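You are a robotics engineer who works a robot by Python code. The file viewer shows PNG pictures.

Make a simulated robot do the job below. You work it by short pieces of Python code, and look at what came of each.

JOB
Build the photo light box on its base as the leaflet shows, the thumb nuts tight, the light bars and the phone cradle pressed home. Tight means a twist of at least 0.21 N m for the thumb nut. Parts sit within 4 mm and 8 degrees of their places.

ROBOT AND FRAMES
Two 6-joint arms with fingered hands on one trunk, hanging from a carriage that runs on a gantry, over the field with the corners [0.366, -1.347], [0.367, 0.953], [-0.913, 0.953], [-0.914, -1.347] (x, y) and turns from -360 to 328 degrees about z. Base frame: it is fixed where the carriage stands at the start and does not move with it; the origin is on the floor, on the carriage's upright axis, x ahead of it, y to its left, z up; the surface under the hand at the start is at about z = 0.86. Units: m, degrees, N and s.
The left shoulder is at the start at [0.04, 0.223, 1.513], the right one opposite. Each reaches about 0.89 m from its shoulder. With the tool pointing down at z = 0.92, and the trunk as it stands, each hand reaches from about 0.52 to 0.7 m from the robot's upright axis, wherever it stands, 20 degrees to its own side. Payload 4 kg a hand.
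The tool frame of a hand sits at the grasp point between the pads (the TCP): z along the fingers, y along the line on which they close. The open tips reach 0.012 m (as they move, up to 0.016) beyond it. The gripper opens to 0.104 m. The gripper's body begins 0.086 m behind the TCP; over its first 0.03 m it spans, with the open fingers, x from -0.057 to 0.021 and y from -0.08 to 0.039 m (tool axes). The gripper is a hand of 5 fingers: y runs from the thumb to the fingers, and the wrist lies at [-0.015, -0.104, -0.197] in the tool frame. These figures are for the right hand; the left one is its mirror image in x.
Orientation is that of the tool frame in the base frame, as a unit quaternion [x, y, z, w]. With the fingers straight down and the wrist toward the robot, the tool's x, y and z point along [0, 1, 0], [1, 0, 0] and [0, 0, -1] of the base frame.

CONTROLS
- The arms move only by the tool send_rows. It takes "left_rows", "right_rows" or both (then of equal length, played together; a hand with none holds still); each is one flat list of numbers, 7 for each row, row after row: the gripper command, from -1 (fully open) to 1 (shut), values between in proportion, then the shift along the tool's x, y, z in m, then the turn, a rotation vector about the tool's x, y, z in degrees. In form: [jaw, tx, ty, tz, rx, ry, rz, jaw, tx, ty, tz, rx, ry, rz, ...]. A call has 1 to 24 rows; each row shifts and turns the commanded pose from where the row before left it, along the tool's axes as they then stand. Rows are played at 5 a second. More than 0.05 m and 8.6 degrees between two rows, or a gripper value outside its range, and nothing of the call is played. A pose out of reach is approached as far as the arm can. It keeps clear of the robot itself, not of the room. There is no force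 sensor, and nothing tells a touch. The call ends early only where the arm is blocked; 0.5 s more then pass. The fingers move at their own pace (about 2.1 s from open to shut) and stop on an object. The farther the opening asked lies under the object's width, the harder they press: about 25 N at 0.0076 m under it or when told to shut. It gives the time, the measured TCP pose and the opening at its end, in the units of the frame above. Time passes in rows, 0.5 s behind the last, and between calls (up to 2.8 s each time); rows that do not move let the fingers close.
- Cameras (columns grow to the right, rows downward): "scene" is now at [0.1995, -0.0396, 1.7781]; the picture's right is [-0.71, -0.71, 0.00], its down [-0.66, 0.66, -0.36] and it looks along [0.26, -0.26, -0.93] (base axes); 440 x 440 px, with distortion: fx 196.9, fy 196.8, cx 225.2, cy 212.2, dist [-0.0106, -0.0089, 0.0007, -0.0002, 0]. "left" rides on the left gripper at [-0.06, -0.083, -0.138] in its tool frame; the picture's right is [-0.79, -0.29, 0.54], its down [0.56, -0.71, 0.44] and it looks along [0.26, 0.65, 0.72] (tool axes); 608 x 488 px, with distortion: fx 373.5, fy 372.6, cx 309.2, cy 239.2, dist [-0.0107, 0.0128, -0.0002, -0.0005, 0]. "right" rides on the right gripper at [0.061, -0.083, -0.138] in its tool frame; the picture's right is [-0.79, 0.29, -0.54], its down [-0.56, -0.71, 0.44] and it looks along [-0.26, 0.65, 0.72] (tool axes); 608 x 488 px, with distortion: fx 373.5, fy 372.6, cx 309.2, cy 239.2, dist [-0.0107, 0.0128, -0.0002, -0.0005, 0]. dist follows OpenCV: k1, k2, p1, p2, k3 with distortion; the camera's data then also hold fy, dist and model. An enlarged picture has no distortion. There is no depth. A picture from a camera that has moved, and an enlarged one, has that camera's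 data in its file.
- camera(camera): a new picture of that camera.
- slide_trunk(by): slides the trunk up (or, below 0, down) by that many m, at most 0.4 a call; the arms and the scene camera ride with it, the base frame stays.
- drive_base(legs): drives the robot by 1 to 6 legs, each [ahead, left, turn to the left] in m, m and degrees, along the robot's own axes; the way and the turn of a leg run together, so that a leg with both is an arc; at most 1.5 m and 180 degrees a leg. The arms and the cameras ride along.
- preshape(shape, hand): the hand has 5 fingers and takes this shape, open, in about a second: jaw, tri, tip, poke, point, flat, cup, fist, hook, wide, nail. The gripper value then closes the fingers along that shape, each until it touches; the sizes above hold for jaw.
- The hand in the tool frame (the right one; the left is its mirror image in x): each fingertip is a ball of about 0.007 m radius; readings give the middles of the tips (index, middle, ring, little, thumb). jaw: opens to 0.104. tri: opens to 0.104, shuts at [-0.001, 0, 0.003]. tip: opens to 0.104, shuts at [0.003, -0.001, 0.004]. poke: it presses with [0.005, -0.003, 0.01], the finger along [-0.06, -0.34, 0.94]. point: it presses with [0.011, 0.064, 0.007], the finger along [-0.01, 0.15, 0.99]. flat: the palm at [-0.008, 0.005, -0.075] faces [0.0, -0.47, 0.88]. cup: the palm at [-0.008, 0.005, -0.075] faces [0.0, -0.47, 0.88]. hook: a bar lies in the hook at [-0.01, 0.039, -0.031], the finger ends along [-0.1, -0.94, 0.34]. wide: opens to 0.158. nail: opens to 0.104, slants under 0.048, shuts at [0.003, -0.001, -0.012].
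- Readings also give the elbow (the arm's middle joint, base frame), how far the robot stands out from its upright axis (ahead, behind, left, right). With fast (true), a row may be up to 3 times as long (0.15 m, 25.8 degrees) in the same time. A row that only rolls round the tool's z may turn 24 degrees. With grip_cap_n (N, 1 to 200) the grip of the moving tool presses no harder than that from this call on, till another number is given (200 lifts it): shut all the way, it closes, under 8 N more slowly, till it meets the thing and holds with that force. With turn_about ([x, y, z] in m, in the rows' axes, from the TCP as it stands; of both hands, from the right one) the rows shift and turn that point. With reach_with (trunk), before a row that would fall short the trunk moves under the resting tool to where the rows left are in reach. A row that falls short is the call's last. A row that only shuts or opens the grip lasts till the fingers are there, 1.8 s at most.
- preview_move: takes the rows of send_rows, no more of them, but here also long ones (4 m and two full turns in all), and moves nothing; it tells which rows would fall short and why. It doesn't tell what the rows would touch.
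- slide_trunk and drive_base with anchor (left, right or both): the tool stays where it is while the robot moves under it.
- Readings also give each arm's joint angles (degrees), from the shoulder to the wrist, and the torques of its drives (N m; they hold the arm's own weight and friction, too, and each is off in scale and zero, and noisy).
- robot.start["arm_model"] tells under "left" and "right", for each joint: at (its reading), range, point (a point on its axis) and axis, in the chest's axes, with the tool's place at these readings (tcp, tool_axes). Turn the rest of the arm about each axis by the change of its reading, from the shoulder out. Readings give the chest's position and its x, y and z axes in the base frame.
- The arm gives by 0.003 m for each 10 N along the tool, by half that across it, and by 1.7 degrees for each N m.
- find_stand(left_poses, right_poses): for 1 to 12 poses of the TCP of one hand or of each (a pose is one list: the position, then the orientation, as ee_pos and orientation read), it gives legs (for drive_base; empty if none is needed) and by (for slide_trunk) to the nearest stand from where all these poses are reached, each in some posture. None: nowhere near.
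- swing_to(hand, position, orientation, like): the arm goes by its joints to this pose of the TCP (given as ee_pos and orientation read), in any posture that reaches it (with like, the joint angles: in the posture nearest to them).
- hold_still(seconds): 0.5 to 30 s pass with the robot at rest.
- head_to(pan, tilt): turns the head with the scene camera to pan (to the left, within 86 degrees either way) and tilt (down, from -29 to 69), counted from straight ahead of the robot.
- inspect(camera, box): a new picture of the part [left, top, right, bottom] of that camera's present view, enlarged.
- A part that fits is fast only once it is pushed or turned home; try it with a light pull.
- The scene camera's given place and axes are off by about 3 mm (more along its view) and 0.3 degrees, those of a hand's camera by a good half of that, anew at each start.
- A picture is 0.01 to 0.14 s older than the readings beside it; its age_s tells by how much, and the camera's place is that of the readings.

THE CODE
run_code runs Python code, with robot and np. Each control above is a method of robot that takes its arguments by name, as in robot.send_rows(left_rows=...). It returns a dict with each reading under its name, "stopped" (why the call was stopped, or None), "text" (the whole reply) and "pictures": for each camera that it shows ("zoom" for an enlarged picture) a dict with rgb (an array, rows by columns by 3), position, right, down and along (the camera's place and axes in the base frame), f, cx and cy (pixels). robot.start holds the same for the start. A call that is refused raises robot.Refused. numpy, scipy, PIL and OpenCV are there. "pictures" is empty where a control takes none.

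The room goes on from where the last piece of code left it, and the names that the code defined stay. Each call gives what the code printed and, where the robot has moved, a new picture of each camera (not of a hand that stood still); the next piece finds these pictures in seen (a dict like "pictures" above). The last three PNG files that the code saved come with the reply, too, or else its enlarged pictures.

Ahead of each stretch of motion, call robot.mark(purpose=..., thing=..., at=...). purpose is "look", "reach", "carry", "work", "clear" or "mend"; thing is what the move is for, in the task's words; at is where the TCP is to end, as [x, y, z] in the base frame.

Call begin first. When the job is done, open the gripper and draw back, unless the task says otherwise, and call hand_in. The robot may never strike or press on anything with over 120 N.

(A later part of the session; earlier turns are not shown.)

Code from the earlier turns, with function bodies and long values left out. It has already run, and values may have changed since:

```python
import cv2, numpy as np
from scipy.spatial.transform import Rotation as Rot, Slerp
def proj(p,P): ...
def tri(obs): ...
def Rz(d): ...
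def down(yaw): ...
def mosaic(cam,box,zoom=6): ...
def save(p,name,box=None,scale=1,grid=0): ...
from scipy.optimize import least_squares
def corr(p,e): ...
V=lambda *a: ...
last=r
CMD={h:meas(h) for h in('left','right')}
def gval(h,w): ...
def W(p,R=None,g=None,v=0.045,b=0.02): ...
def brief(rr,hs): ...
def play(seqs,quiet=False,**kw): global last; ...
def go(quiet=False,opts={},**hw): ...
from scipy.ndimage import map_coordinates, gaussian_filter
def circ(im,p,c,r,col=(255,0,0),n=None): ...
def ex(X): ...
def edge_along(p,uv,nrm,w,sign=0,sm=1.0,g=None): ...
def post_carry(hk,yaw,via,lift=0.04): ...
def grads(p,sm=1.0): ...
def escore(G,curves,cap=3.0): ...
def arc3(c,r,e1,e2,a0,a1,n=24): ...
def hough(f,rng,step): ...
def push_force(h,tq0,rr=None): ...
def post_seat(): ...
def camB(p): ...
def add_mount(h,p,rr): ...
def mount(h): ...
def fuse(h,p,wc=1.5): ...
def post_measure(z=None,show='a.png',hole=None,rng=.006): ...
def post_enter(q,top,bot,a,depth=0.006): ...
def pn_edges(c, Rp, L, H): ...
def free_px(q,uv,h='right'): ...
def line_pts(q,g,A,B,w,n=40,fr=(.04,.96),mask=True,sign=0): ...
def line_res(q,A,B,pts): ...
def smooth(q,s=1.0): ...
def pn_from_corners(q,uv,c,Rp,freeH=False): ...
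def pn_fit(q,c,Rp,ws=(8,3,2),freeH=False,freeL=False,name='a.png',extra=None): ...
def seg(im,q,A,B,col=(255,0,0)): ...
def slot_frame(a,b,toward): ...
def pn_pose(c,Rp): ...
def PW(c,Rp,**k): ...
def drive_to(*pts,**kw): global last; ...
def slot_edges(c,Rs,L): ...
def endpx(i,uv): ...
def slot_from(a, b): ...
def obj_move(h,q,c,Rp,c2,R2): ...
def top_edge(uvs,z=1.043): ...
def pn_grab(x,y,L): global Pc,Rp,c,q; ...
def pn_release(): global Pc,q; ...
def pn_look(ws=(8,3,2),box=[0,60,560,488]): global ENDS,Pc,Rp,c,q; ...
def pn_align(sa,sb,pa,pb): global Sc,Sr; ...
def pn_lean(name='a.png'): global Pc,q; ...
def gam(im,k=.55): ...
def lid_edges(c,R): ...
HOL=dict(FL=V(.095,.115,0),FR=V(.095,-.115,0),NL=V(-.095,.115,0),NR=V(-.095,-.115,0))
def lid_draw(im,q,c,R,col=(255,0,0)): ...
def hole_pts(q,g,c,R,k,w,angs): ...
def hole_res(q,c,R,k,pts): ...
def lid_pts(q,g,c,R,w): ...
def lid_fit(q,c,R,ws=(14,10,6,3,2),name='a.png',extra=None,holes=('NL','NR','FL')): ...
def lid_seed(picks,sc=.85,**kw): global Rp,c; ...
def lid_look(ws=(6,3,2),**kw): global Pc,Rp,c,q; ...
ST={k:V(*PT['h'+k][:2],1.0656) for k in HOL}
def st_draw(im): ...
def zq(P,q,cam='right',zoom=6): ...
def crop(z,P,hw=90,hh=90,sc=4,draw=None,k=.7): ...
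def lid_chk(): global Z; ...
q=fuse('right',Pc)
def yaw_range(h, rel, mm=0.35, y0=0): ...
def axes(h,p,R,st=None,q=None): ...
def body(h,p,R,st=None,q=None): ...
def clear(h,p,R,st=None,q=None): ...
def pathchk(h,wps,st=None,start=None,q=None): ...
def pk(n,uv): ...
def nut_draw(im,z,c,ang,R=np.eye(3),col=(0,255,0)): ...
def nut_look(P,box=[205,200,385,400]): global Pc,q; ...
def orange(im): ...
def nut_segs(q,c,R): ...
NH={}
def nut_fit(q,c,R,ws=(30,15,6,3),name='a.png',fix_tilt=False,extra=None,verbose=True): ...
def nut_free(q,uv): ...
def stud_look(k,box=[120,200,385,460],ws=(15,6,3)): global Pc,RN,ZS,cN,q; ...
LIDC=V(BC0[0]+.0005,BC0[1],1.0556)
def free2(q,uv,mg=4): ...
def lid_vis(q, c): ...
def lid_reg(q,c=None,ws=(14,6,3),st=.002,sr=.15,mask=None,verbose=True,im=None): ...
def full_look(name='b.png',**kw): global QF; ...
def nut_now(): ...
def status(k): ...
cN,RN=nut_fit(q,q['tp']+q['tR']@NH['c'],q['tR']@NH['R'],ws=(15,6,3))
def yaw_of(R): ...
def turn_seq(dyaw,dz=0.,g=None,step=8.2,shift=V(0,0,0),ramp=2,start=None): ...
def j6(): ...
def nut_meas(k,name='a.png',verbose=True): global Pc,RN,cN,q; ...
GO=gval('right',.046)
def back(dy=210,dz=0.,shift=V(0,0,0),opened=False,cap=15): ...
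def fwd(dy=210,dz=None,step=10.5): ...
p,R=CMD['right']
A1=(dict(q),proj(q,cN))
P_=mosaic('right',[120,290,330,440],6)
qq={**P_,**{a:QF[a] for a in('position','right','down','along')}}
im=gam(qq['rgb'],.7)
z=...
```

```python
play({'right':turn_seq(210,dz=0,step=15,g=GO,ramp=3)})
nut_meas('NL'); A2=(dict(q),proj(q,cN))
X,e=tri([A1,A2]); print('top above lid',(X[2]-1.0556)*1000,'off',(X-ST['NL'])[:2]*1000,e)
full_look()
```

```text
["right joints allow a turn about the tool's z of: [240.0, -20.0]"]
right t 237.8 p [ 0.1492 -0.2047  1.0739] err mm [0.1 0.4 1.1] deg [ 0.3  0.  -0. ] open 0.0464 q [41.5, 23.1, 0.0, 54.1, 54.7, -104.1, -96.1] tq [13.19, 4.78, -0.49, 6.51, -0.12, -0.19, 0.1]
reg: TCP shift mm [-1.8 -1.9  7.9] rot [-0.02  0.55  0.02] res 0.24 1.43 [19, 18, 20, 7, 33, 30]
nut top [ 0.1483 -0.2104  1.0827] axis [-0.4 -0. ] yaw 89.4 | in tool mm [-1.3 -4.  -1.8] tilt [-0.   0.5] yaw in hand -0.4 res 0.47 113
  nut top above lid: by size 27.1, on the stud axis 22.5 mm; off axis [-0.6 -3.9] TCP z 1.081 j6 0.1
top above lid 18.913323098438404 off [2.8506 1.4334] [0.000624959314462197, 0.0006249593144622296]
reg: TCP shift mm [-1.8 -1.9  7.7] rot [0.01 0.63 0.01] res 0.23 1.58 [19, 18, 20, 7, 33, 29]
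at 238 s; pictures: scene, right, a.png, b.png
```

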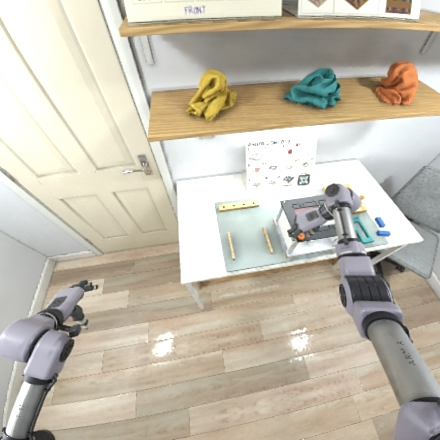

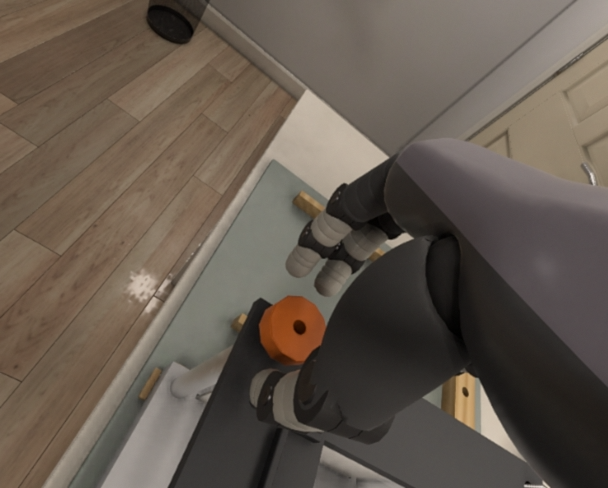

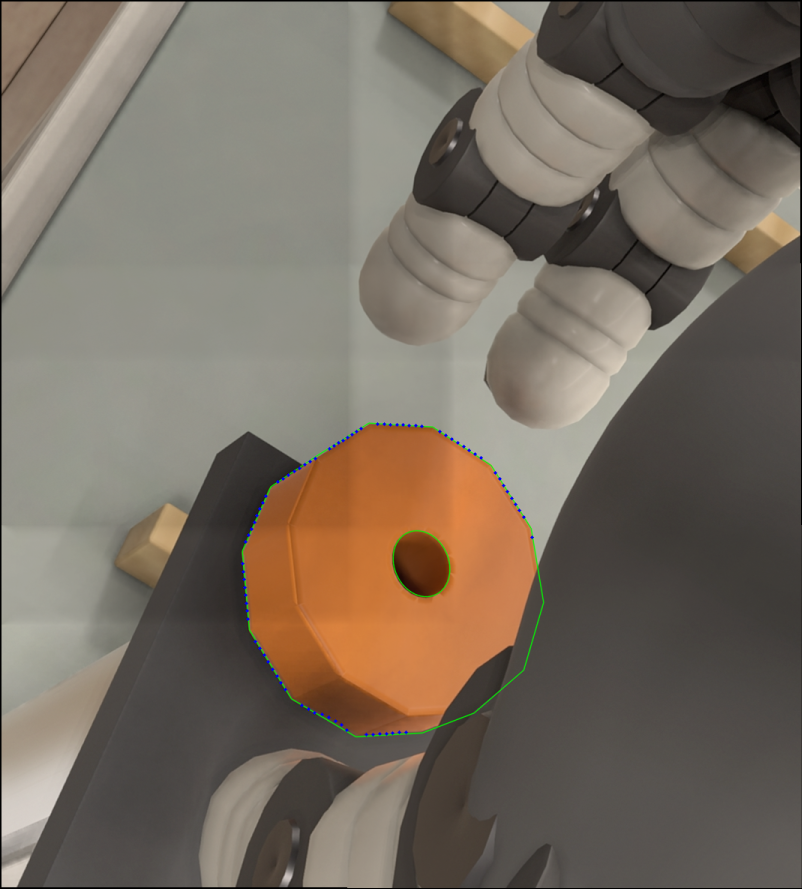

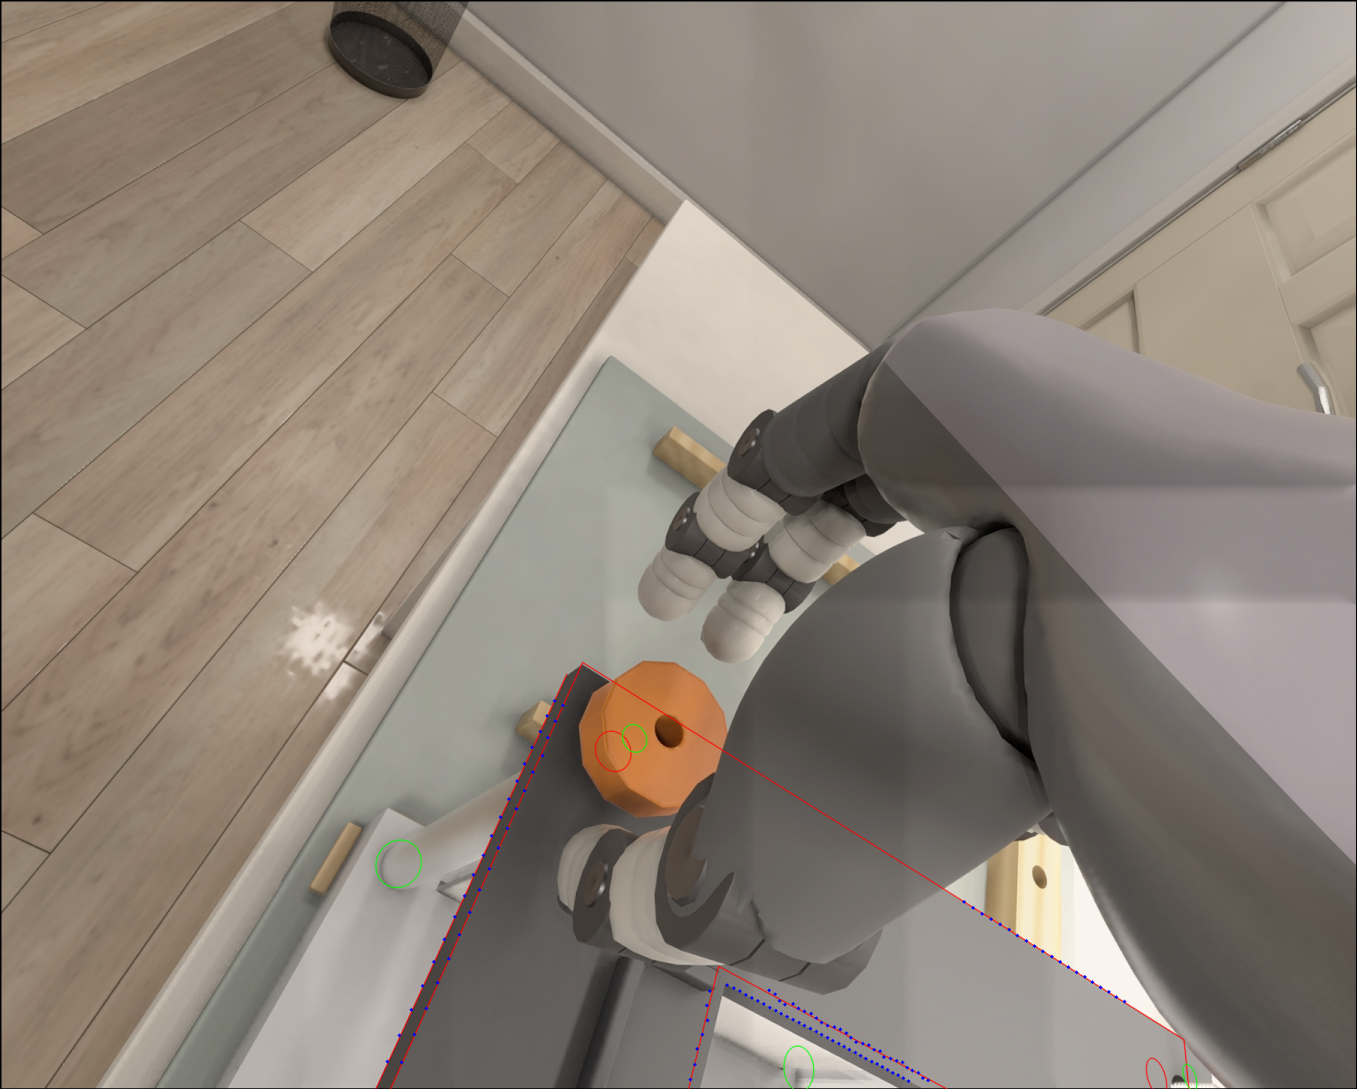

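```python
HM2=np.array([[255,345],[258,300],[275,275],[283,250],[300,215],[325,180],[385,145],[410,133],[450,136],[530,163],[612,178],[612,495],[540,495],[490,420],[465,385],[440,385],[395,450],[350,452],[295,440],[250,420],[242,375]],np.float32)
def lid_reg(q,c=None,ws=(6,3,2),st=.003,sr=.3,mask=None,verbose=True,im=None):
    c=LIDC if c is None else c; g=smooth(q); G=np.sqrt(sum(np.gradient(a,axis=0)**2+np.gradient(a,axis=1)**2 for a in [gaussian_filter(np.log(b+8),1.) for b in g])); G=gaussian_filter(np.sqrt(G),1.5)
    Ps=[]
    for A,B,kind,sg in lid_vis(q,c):
        P=c+A+np.linspace(.03,.97,40)[:,None]*(B-A); P=P[(P-q['position'])@q['along']>.04]
        if len(P)>1:
            ok=free2(q,proj(q,P),8)
            if mask is not None: ok&=mask(q,P,proj(q,P))
            Ps.append(P[ok])
    Ps=np.vstack(Ps); bestv=(-1,); tp=q['tp']
    for a in np.arange(-1.2,1.21,.2):
        Pr=(Ps-tp)@Rz(a).T+tp
        for dz in(-.001,0,.001):
          D=np.array([[x,y,dz] for x in np.arange(-.005,.0051,.0005) for y in np.arange(-.005,.0051,.0005)])
          uv=proj(q,(Pr[None]+D[:,None]).reshape(-1,3)); v=map_coordinates(G,[uv[:,1],uv[:,0]],order=1,mode='nearest').reshape(len(D),-1).mean(1); i=np.argmax(v)
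          if v[i]>bestv[0]: bestv=(v[i],a,D[i])
    _,a,d=bestv; Ri=Rz(-a); q0=dict(q); B=Ri@camB(q); q0.update(position=Ri@(q['position']-d-tp)+tp,right=B[:,0],down=B[:,1],along=B[:,2]); q0['tp']=Ri@(-d)+tp; q0['tR']=Ri@q['tR']
    e=np.zeros(6)
    for w in ws:
        p=corr(q0,e); obs=[]
        for A,B,kind,sg in lid_vis(p,c):
            P=c+A+np.linspace(.03,.97,60)[:,None]*(B-A); P=P[(P-p['position'])@p['along']>.04]
            if len(P)<2: continue
            uv=proj(p,P); d=uv[-1]-uv[0]; n=V(d[1],-d[0])/np.linalg.norm(d); ok=free2(p,uv)
            if mask is not None: ok&=mask(p,P,uv)
            if ok.sum()>2: obs.append((P[0],P[-1],edge_along(p,uv[ok],np.tile(n,(ok.sum(),1)),w,0,g=g)))
        f=lambda x:np.r_[np.concatenate([line_res(corr(q0,x),A,B,pts) for A,B,pts in obs])*.5,x/np.array([st]*3+[np.radians(sr)]*3)]
        s=least_squares(f,e,x_scale=.001,loss='cauchy',f_scale=max(.5,w/8)); e=s.x
    p=corr(q0,e); dR=camB(p)@camB(q).T; p['tR']=dR@q['tR']; p['tp']=p['position']+dR@(q['tp']-q['position'])
    if verbose: print('reg: TCP shift mm',((p['tp']-q['tp'])*1000).round(1),'rot',Rot.from_matrix(dR).as_rotvec(degrees=True).round(2),'res',np.median(np.abs(s.fun[:-6]*2)).round(2),np.percentile(np.abs(s.fun[:-6]*2),85).round(2),[len(o[2]) for o in obs])
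    p['obs']=obs; return p
nut_meas('NL'); A2=(dict(q),proj(q,cN))
X,e=tri([A1,A2]); print('top above lid',(X[2]-1.0556)*1000,'off',(X-ST['NL'])[:2]*1000,e)
full_look()
```

```text
reg: TCP shift mm [0.2 2.8 0.8] rot [ 0.07 -0.08 -0.25] res 0.22 0.26 [18, 17, 18, 5, 22, 19]
nut top [ 0.1503 -0.2057  1.0757] axis [-0.1  0.2] yaw 89.4 | in tool mm [-1.3 -4.  -1.8] tilt [-0.   0.4] yaw in hand -0.4 res 0.48 113
  nut top above lid: by size 20.1, on the stud axis 22.3 mm; off axis [1.5 0.8] TCP z 1.074 j6 0.1
top above lid 18.533491456479865 off [2.1728 1.7569] [3.6306798224592884e-05, 3.630679822446897e-05]
reg: TCP shift mm [0.2 2.8 0.9] rot [ 0.09 -0.06 -0.25] res 0.04 0.27 [18, 17, 18, 5, 22, 19]
at 238 s; pictures: a.png, b.png
```

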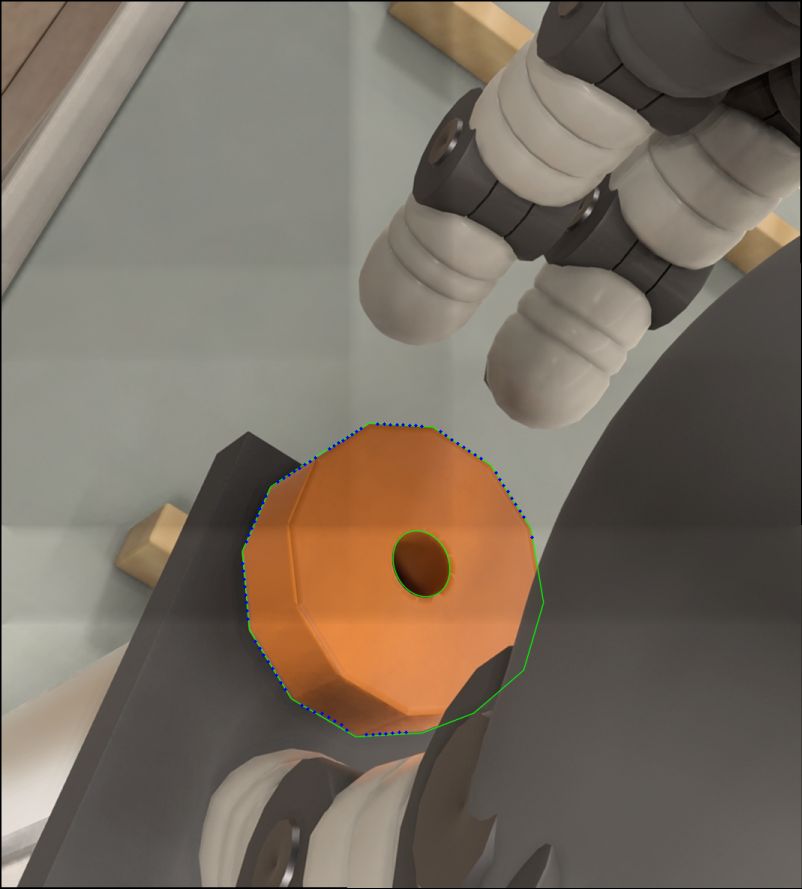

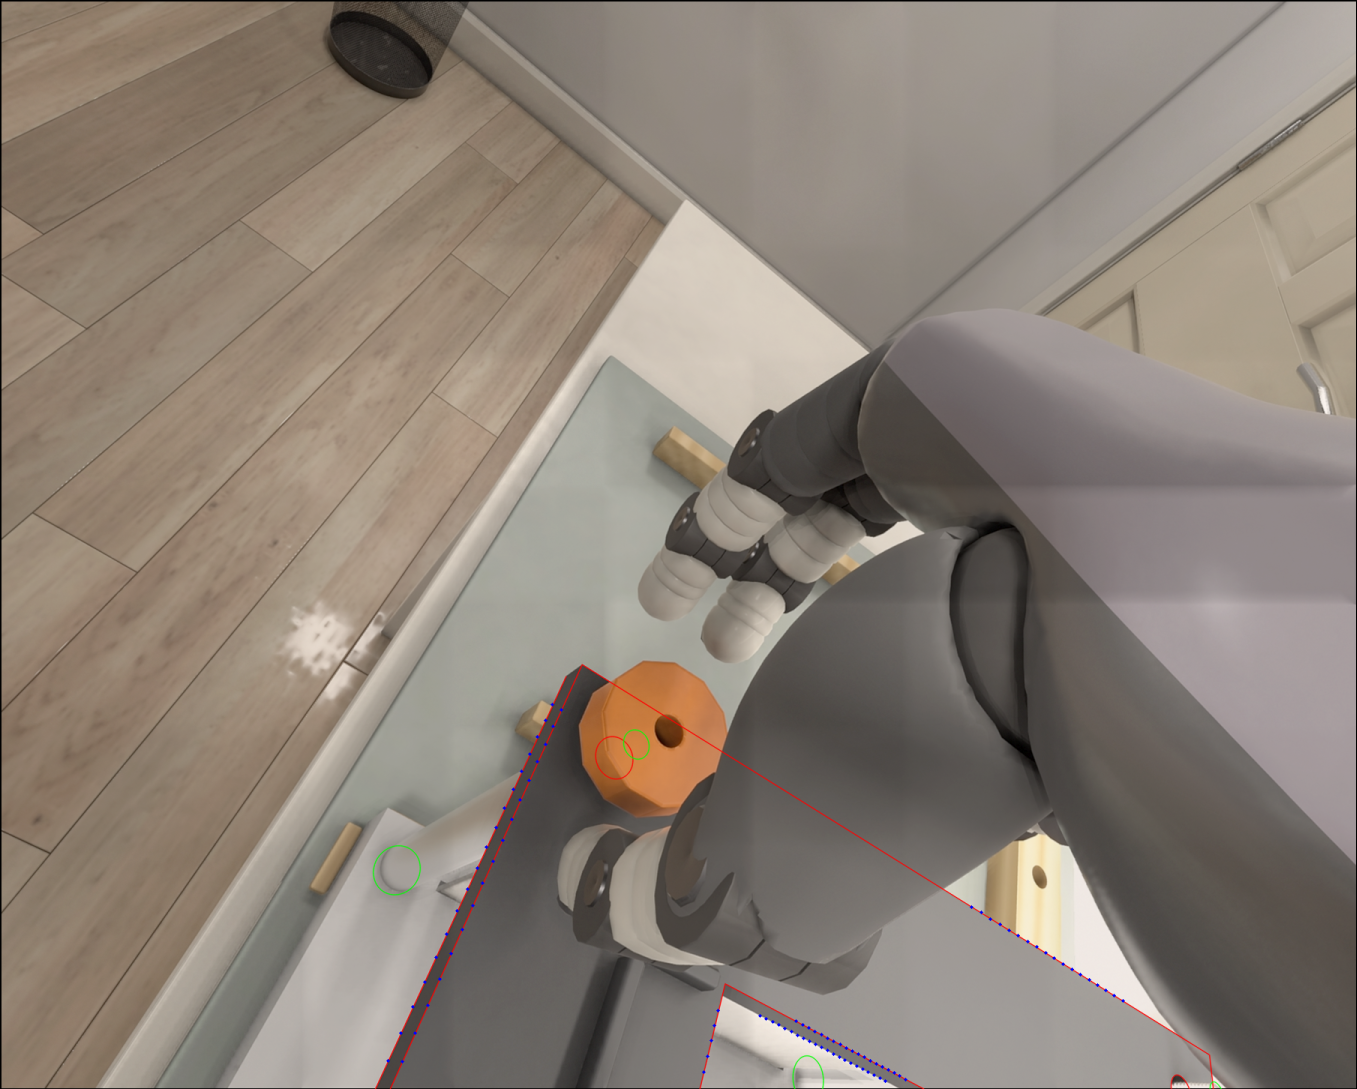

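```python
def close(shift=V(0,0,0),cap=15):
    p,R=CMD['right']; play({'right':[(p+shift,R,gval('right',.036)),(p+shift,R,1.)]},quiet=True,grip_cap_n=cap)
def opn():
    p,R=CMD['right']; play({'right':[(p,R,GO)]},quiet=True)
def view(k,name):
    nut_meas(k,name=name,verbose=False); print('  in tool',(NH['c']*1000).round(1),'yaw in hand %.1f'%np.degrees(np.arctan2(*(down(0)@NH['R'])[[1,0],0]))); return (dict(q),proj(q,cN))
def height(k,A1,A2):
    X,e=tri([A1,A2]); print('== top above lid %.2f'%((X[2]-1.0556)*1000),'off',((X-ST[k])[:2]*1000).round(1),np.round(e[0]*1000,2)); return X[2]-1.0556
close(V(0,-.001,-.001)); fwd(dz=-.0007); opn(); A1=view('NL','a.png')
play({'right':turn_seq(210,step=15,g=GO,ramp=3)},quiet=True); A2=view('NL','b.png'); height('NL',A1,A2)
```

```text
right t 244.2 p [ 0.1487 -0.207   1.0722] err mm [-2.2  2.   1.1] deg [ 0.1 -0.1 -0.1] open 0.0205 q [39.6, 1.2, 0.0, 50.2, -32.3, -107.0, 114.2] tq [13.68, 1.3, -0.07, 6.04, -1.15, -0.29, -0.02]
  nut top above lid: by size 19.9, on the stud axis 17.5 mm; off axis [1.  2.2] TCP z 1.0733 j6 0.0
  in tool [-0.8 -2.3 -2.2] yaw in hand 0.2
  nut top above lid: by size 19.8, on the stud axis 20.6 mm; off axis [-0.4  1. ] TCP z 1.073 j6 0.07
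  in tool [-0.5 -3.1 -2.4] yaw in hand 0.1
== top above lid 18.55 off [0.1 1.8] 0.04
at 250 s; pictures: scene, a.png, b.png
```

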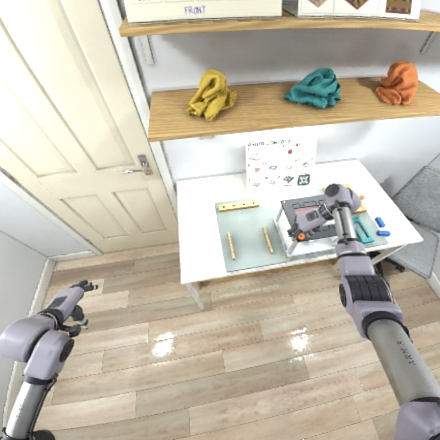

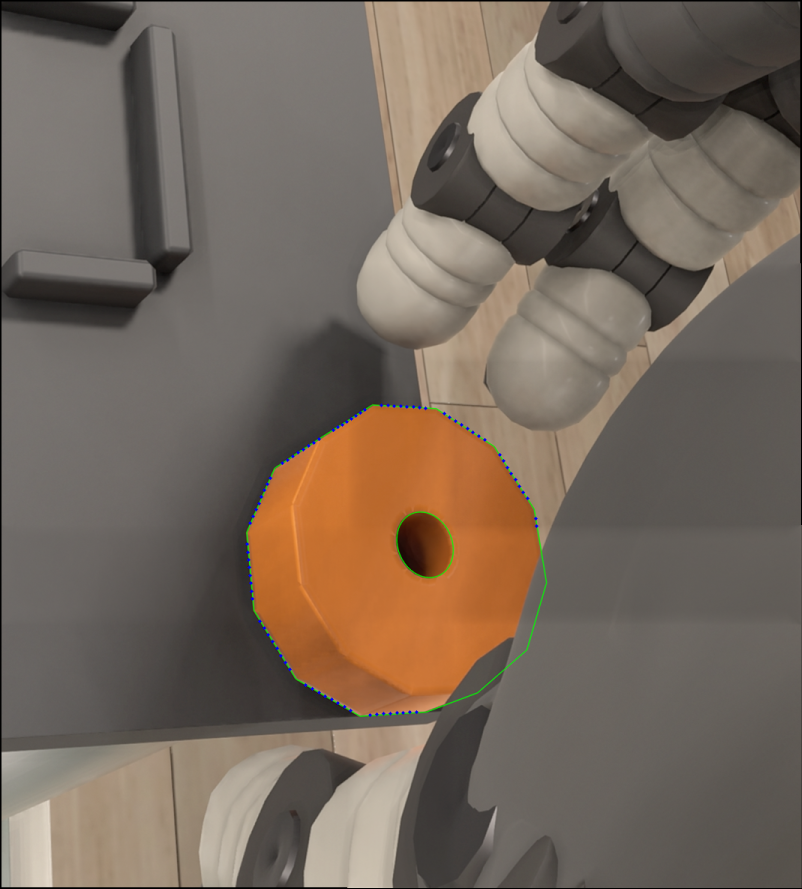

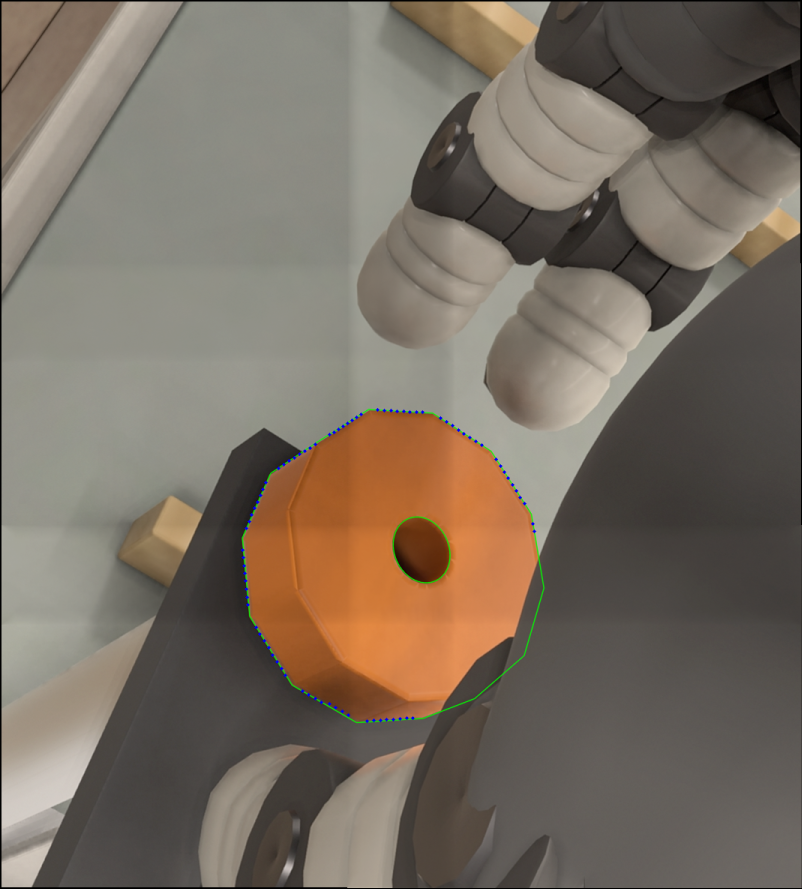

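```python
close(V(0,-.0003,.0005),cap=25); tq0=np.array(last['right_joint torques'])
play({'right':turn_seq(-210,dz=-.0007,step=10.5,g=1.,shift=V(0,0,-.0035))}); tqe=np.array(last['right_joint torques'])
p,R=CMD['right']; nut_meas('NL',name='c.png',verbose=False)
play({'right':[(p+V(0,0,.0025),R,gval('right',.03)),(p+V(0,0,.0035),R,GO),(p+V(0,0,.0035),R,GO)]},quiet=True); print('N at end',-push_force('right',tqe)); A1=view('NL','a.png')
play({'right':turn_seq(210,step=15,g=GO,ramp=3)},quiet=True); A2=view('NL','b.png'); height('NL',A1,A2)
```

```text
["right joints allow a turn about the tool's z of: [30.0, -230.0]"]
right t 256.0 p [ 0.1497 -0.2097  1.071 ] err mm [-1.2 -0.4  3.6] deg [-0.4 -0.5  0.1] open 0.0189 q [39.5, 1.2, 0.0, 50.0, -32.5, -106.4, 114.6] tq [12.1, 0.53, -0.37, 5.56, -0.7, -0.21, -0.01]
  nut top above lid: by size 20.3, on the stud axis 17.5 mm; off axis [1.3 2.2] TCP z 1.0719 j6 -0.01
N at end 3.837917959204946
  nut top above lid: by size 19.5, on the stud axis 17.4 mm; off axis [0.8 2. ] TCP z 1.0732 j6 -0.05
  in tool [-0.5 -2.6 -1.8] yaw in hand 0.2
  nut top above lid: by size 19.8, on the stud axis 20.0 mm; off axis [-0.6  0.7] TCP z 1.0733 j6 0.04
  in tool [-1.6 -3.9 -2.1] yaw in hand -0.5
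== top above lid 18.26 off [0.  1.6] 0.04
at 261 s; pictures: scene, c.png, a.png, b.png
```

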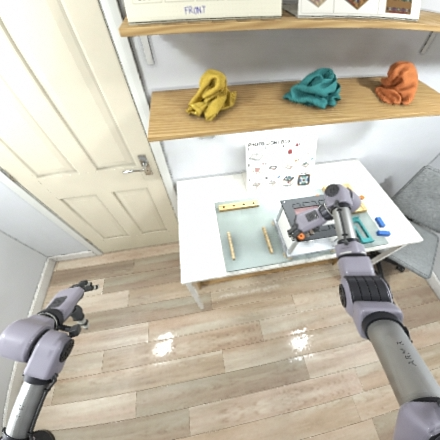

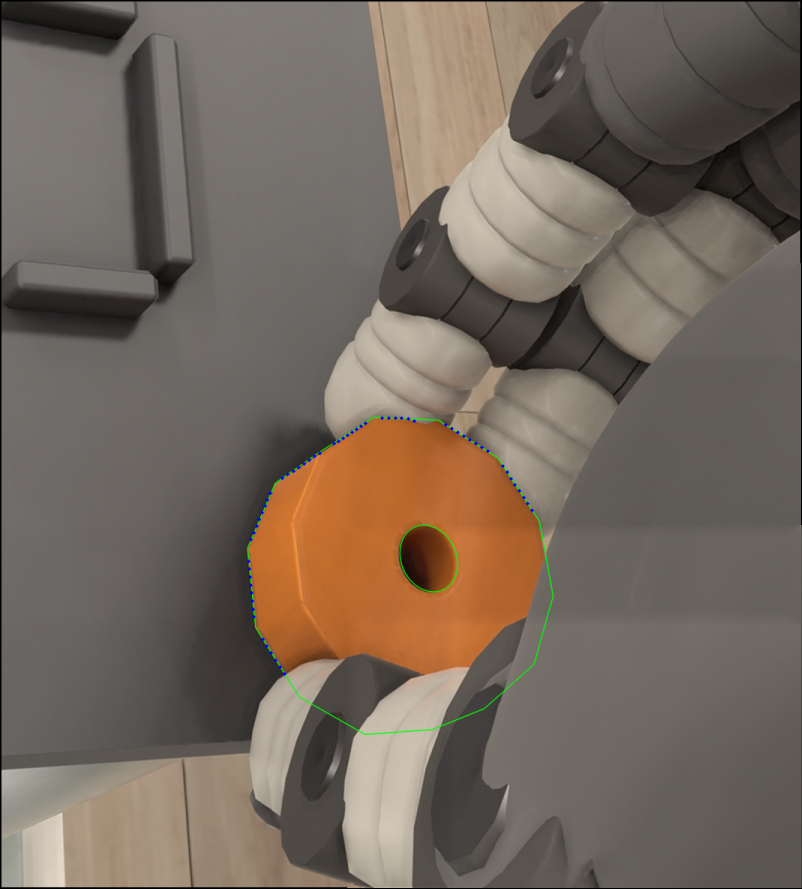

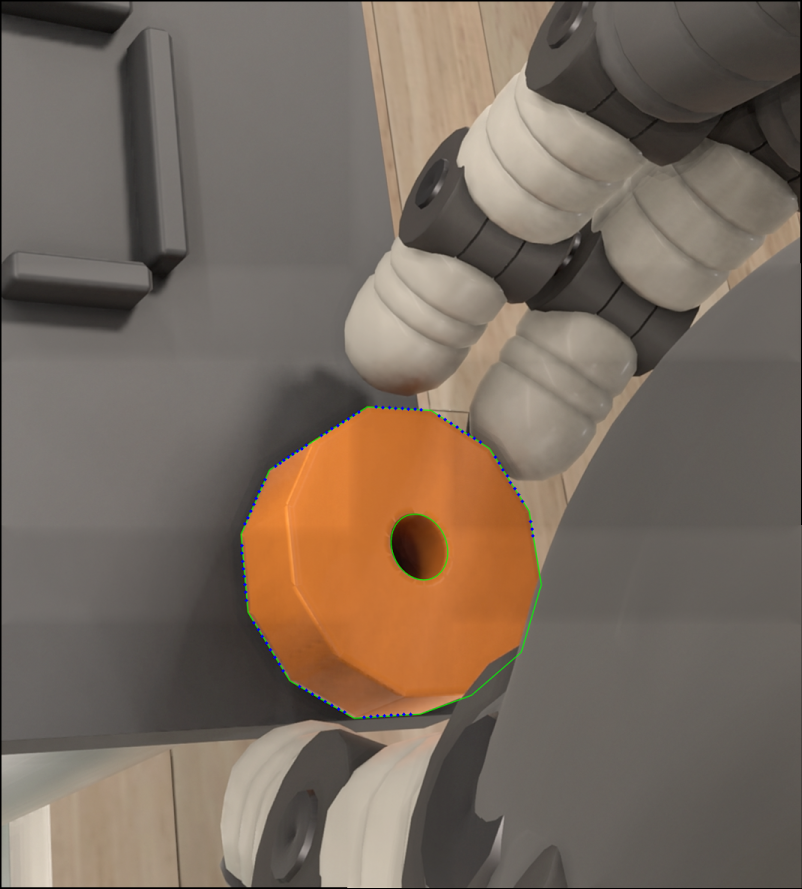

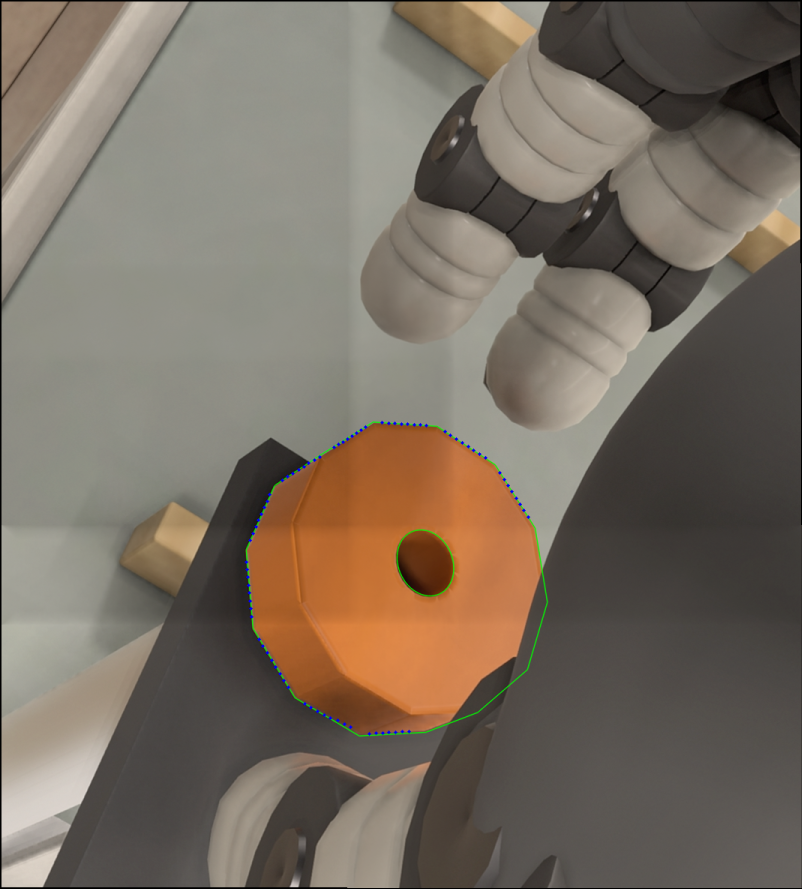

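```python
PA=mosaic('right',[160,335,250,410],6); im=PA['rgb'].astype(float); im=np.clip((im-gaussian_filter(im,(12,12,0)))*5+128,0,255).astype(np.uint8)
save(np.hstack([PA['rgb'],im]),'a.png',scale=1.5)
m=mosaic('scene',[280,220,325,262],6); save(m,'b.png',scale=3)
```

```text
at 261 s; pictures: a.png, b.png
```

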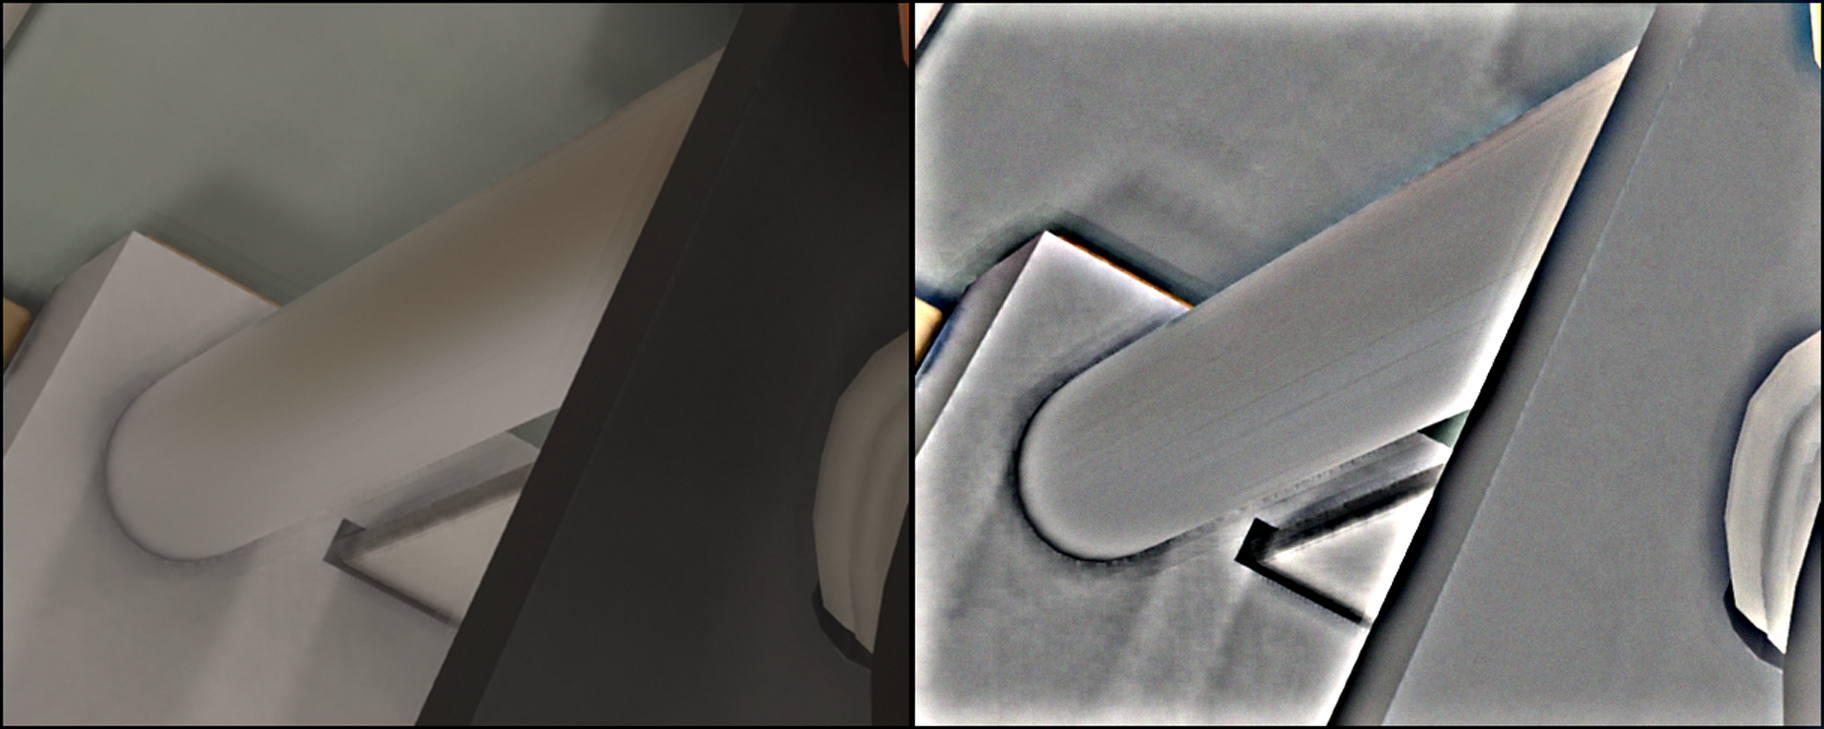

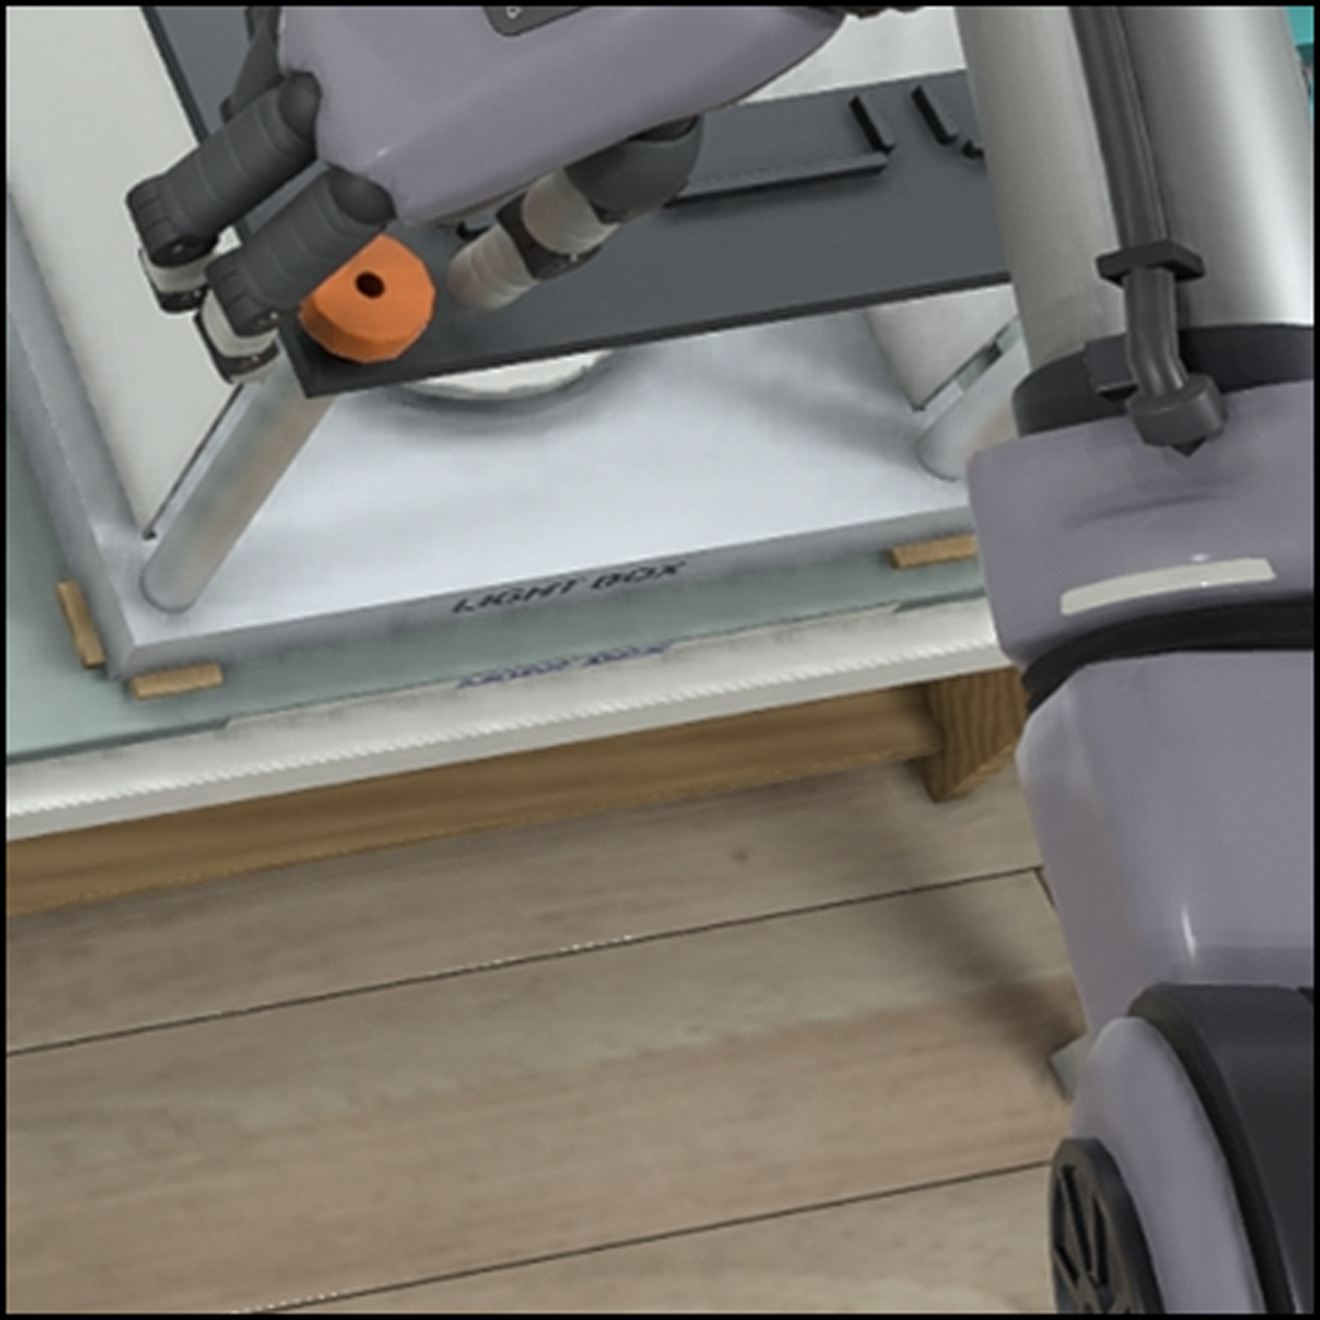

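```python
qPA=dict(QF)
close(V(0,-.0005,0),cap=15); tq0=np.array(last['right_joint torques']); PB=mosaic('right',[160,290,345,410],6); S0=mosaic('scene',[280,220,325,262],6)
nut_meas('NL',name=None); qB=dict(QF)
p,R=CMD['right']; go(right=[W(p+V(0,0,.0035),v=.002)]); print('N',push_force('right',tq0))
nut_meas('NL',name=None); PC=mosaic('right',[160,290,345,410],6); S1_=mosaic('scene',[280,220,325,262],6)
save(np.vstack([gam(PB['rgb'],.6),gam(PC['rgb'],.6)]),'a.png')
save(np.hstack([S0['rgb'][40:240,0:200],S1_['rgb'][40:240,0:200]]),'b.png',scale=4)
```

```text
reg: TCP shift mm [-1.9  2.9  1.2] rot [-0.03  0.01  0.01] res 0.18 0.27 [18, 15, 17, 5, 21, 20]
nut top [ 0.1479 -0.2062  1.0762] axis [-0.1  1.1] yaw 89.2 | in tool mm [-1.5 -4.4 -2.9] tilt [0.1 1.1] yaw in hand -0.8 res 0.29 95
  nut top above lid: by size 20.6, on the stud axis 20.1 mm; off axis [-0.9  0.2] TCP z 1.0733 j6 0.04
["right joints allow a turn about the tool's z of: [250.0, -20.0]"]
right t 263.8 p [ 0.1478 -0.2052  1.0763] err mm [-1.3  1.7  1.9] deg [ 0.1  0.  -0. ] open 0.0214 q [41.4, 23.1, 0.0, 54.7, 54.6, -104.4, -95.7] tq [13.8, 5.09, -0.25, 7.42, 0.11, -0.29, 0.08]
N -2.8064182248107863
reg: TCP shift mm [-2.2  2.5 -1.1] rot [-0.23 -0.12  0.11] res 0.22 0.28 [17, 15, 18, 5, 20, 19]
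nut top [ 0.148  -0.206   1.0763] axis [0.9 0.8] yaw 90.4 | in tool mm [-1.8 -3.  -2.2] tilt [-1.   0.6] yaw in hand 0.3 res 0.36 86
  nut top above lid: by size 20.7, on the stud axis 20.4 mm; off axis [-0.9  0.5] TCP z 1.074 j6 0.08
at 264 s; pictures: scene, right, a.png, b.png
```

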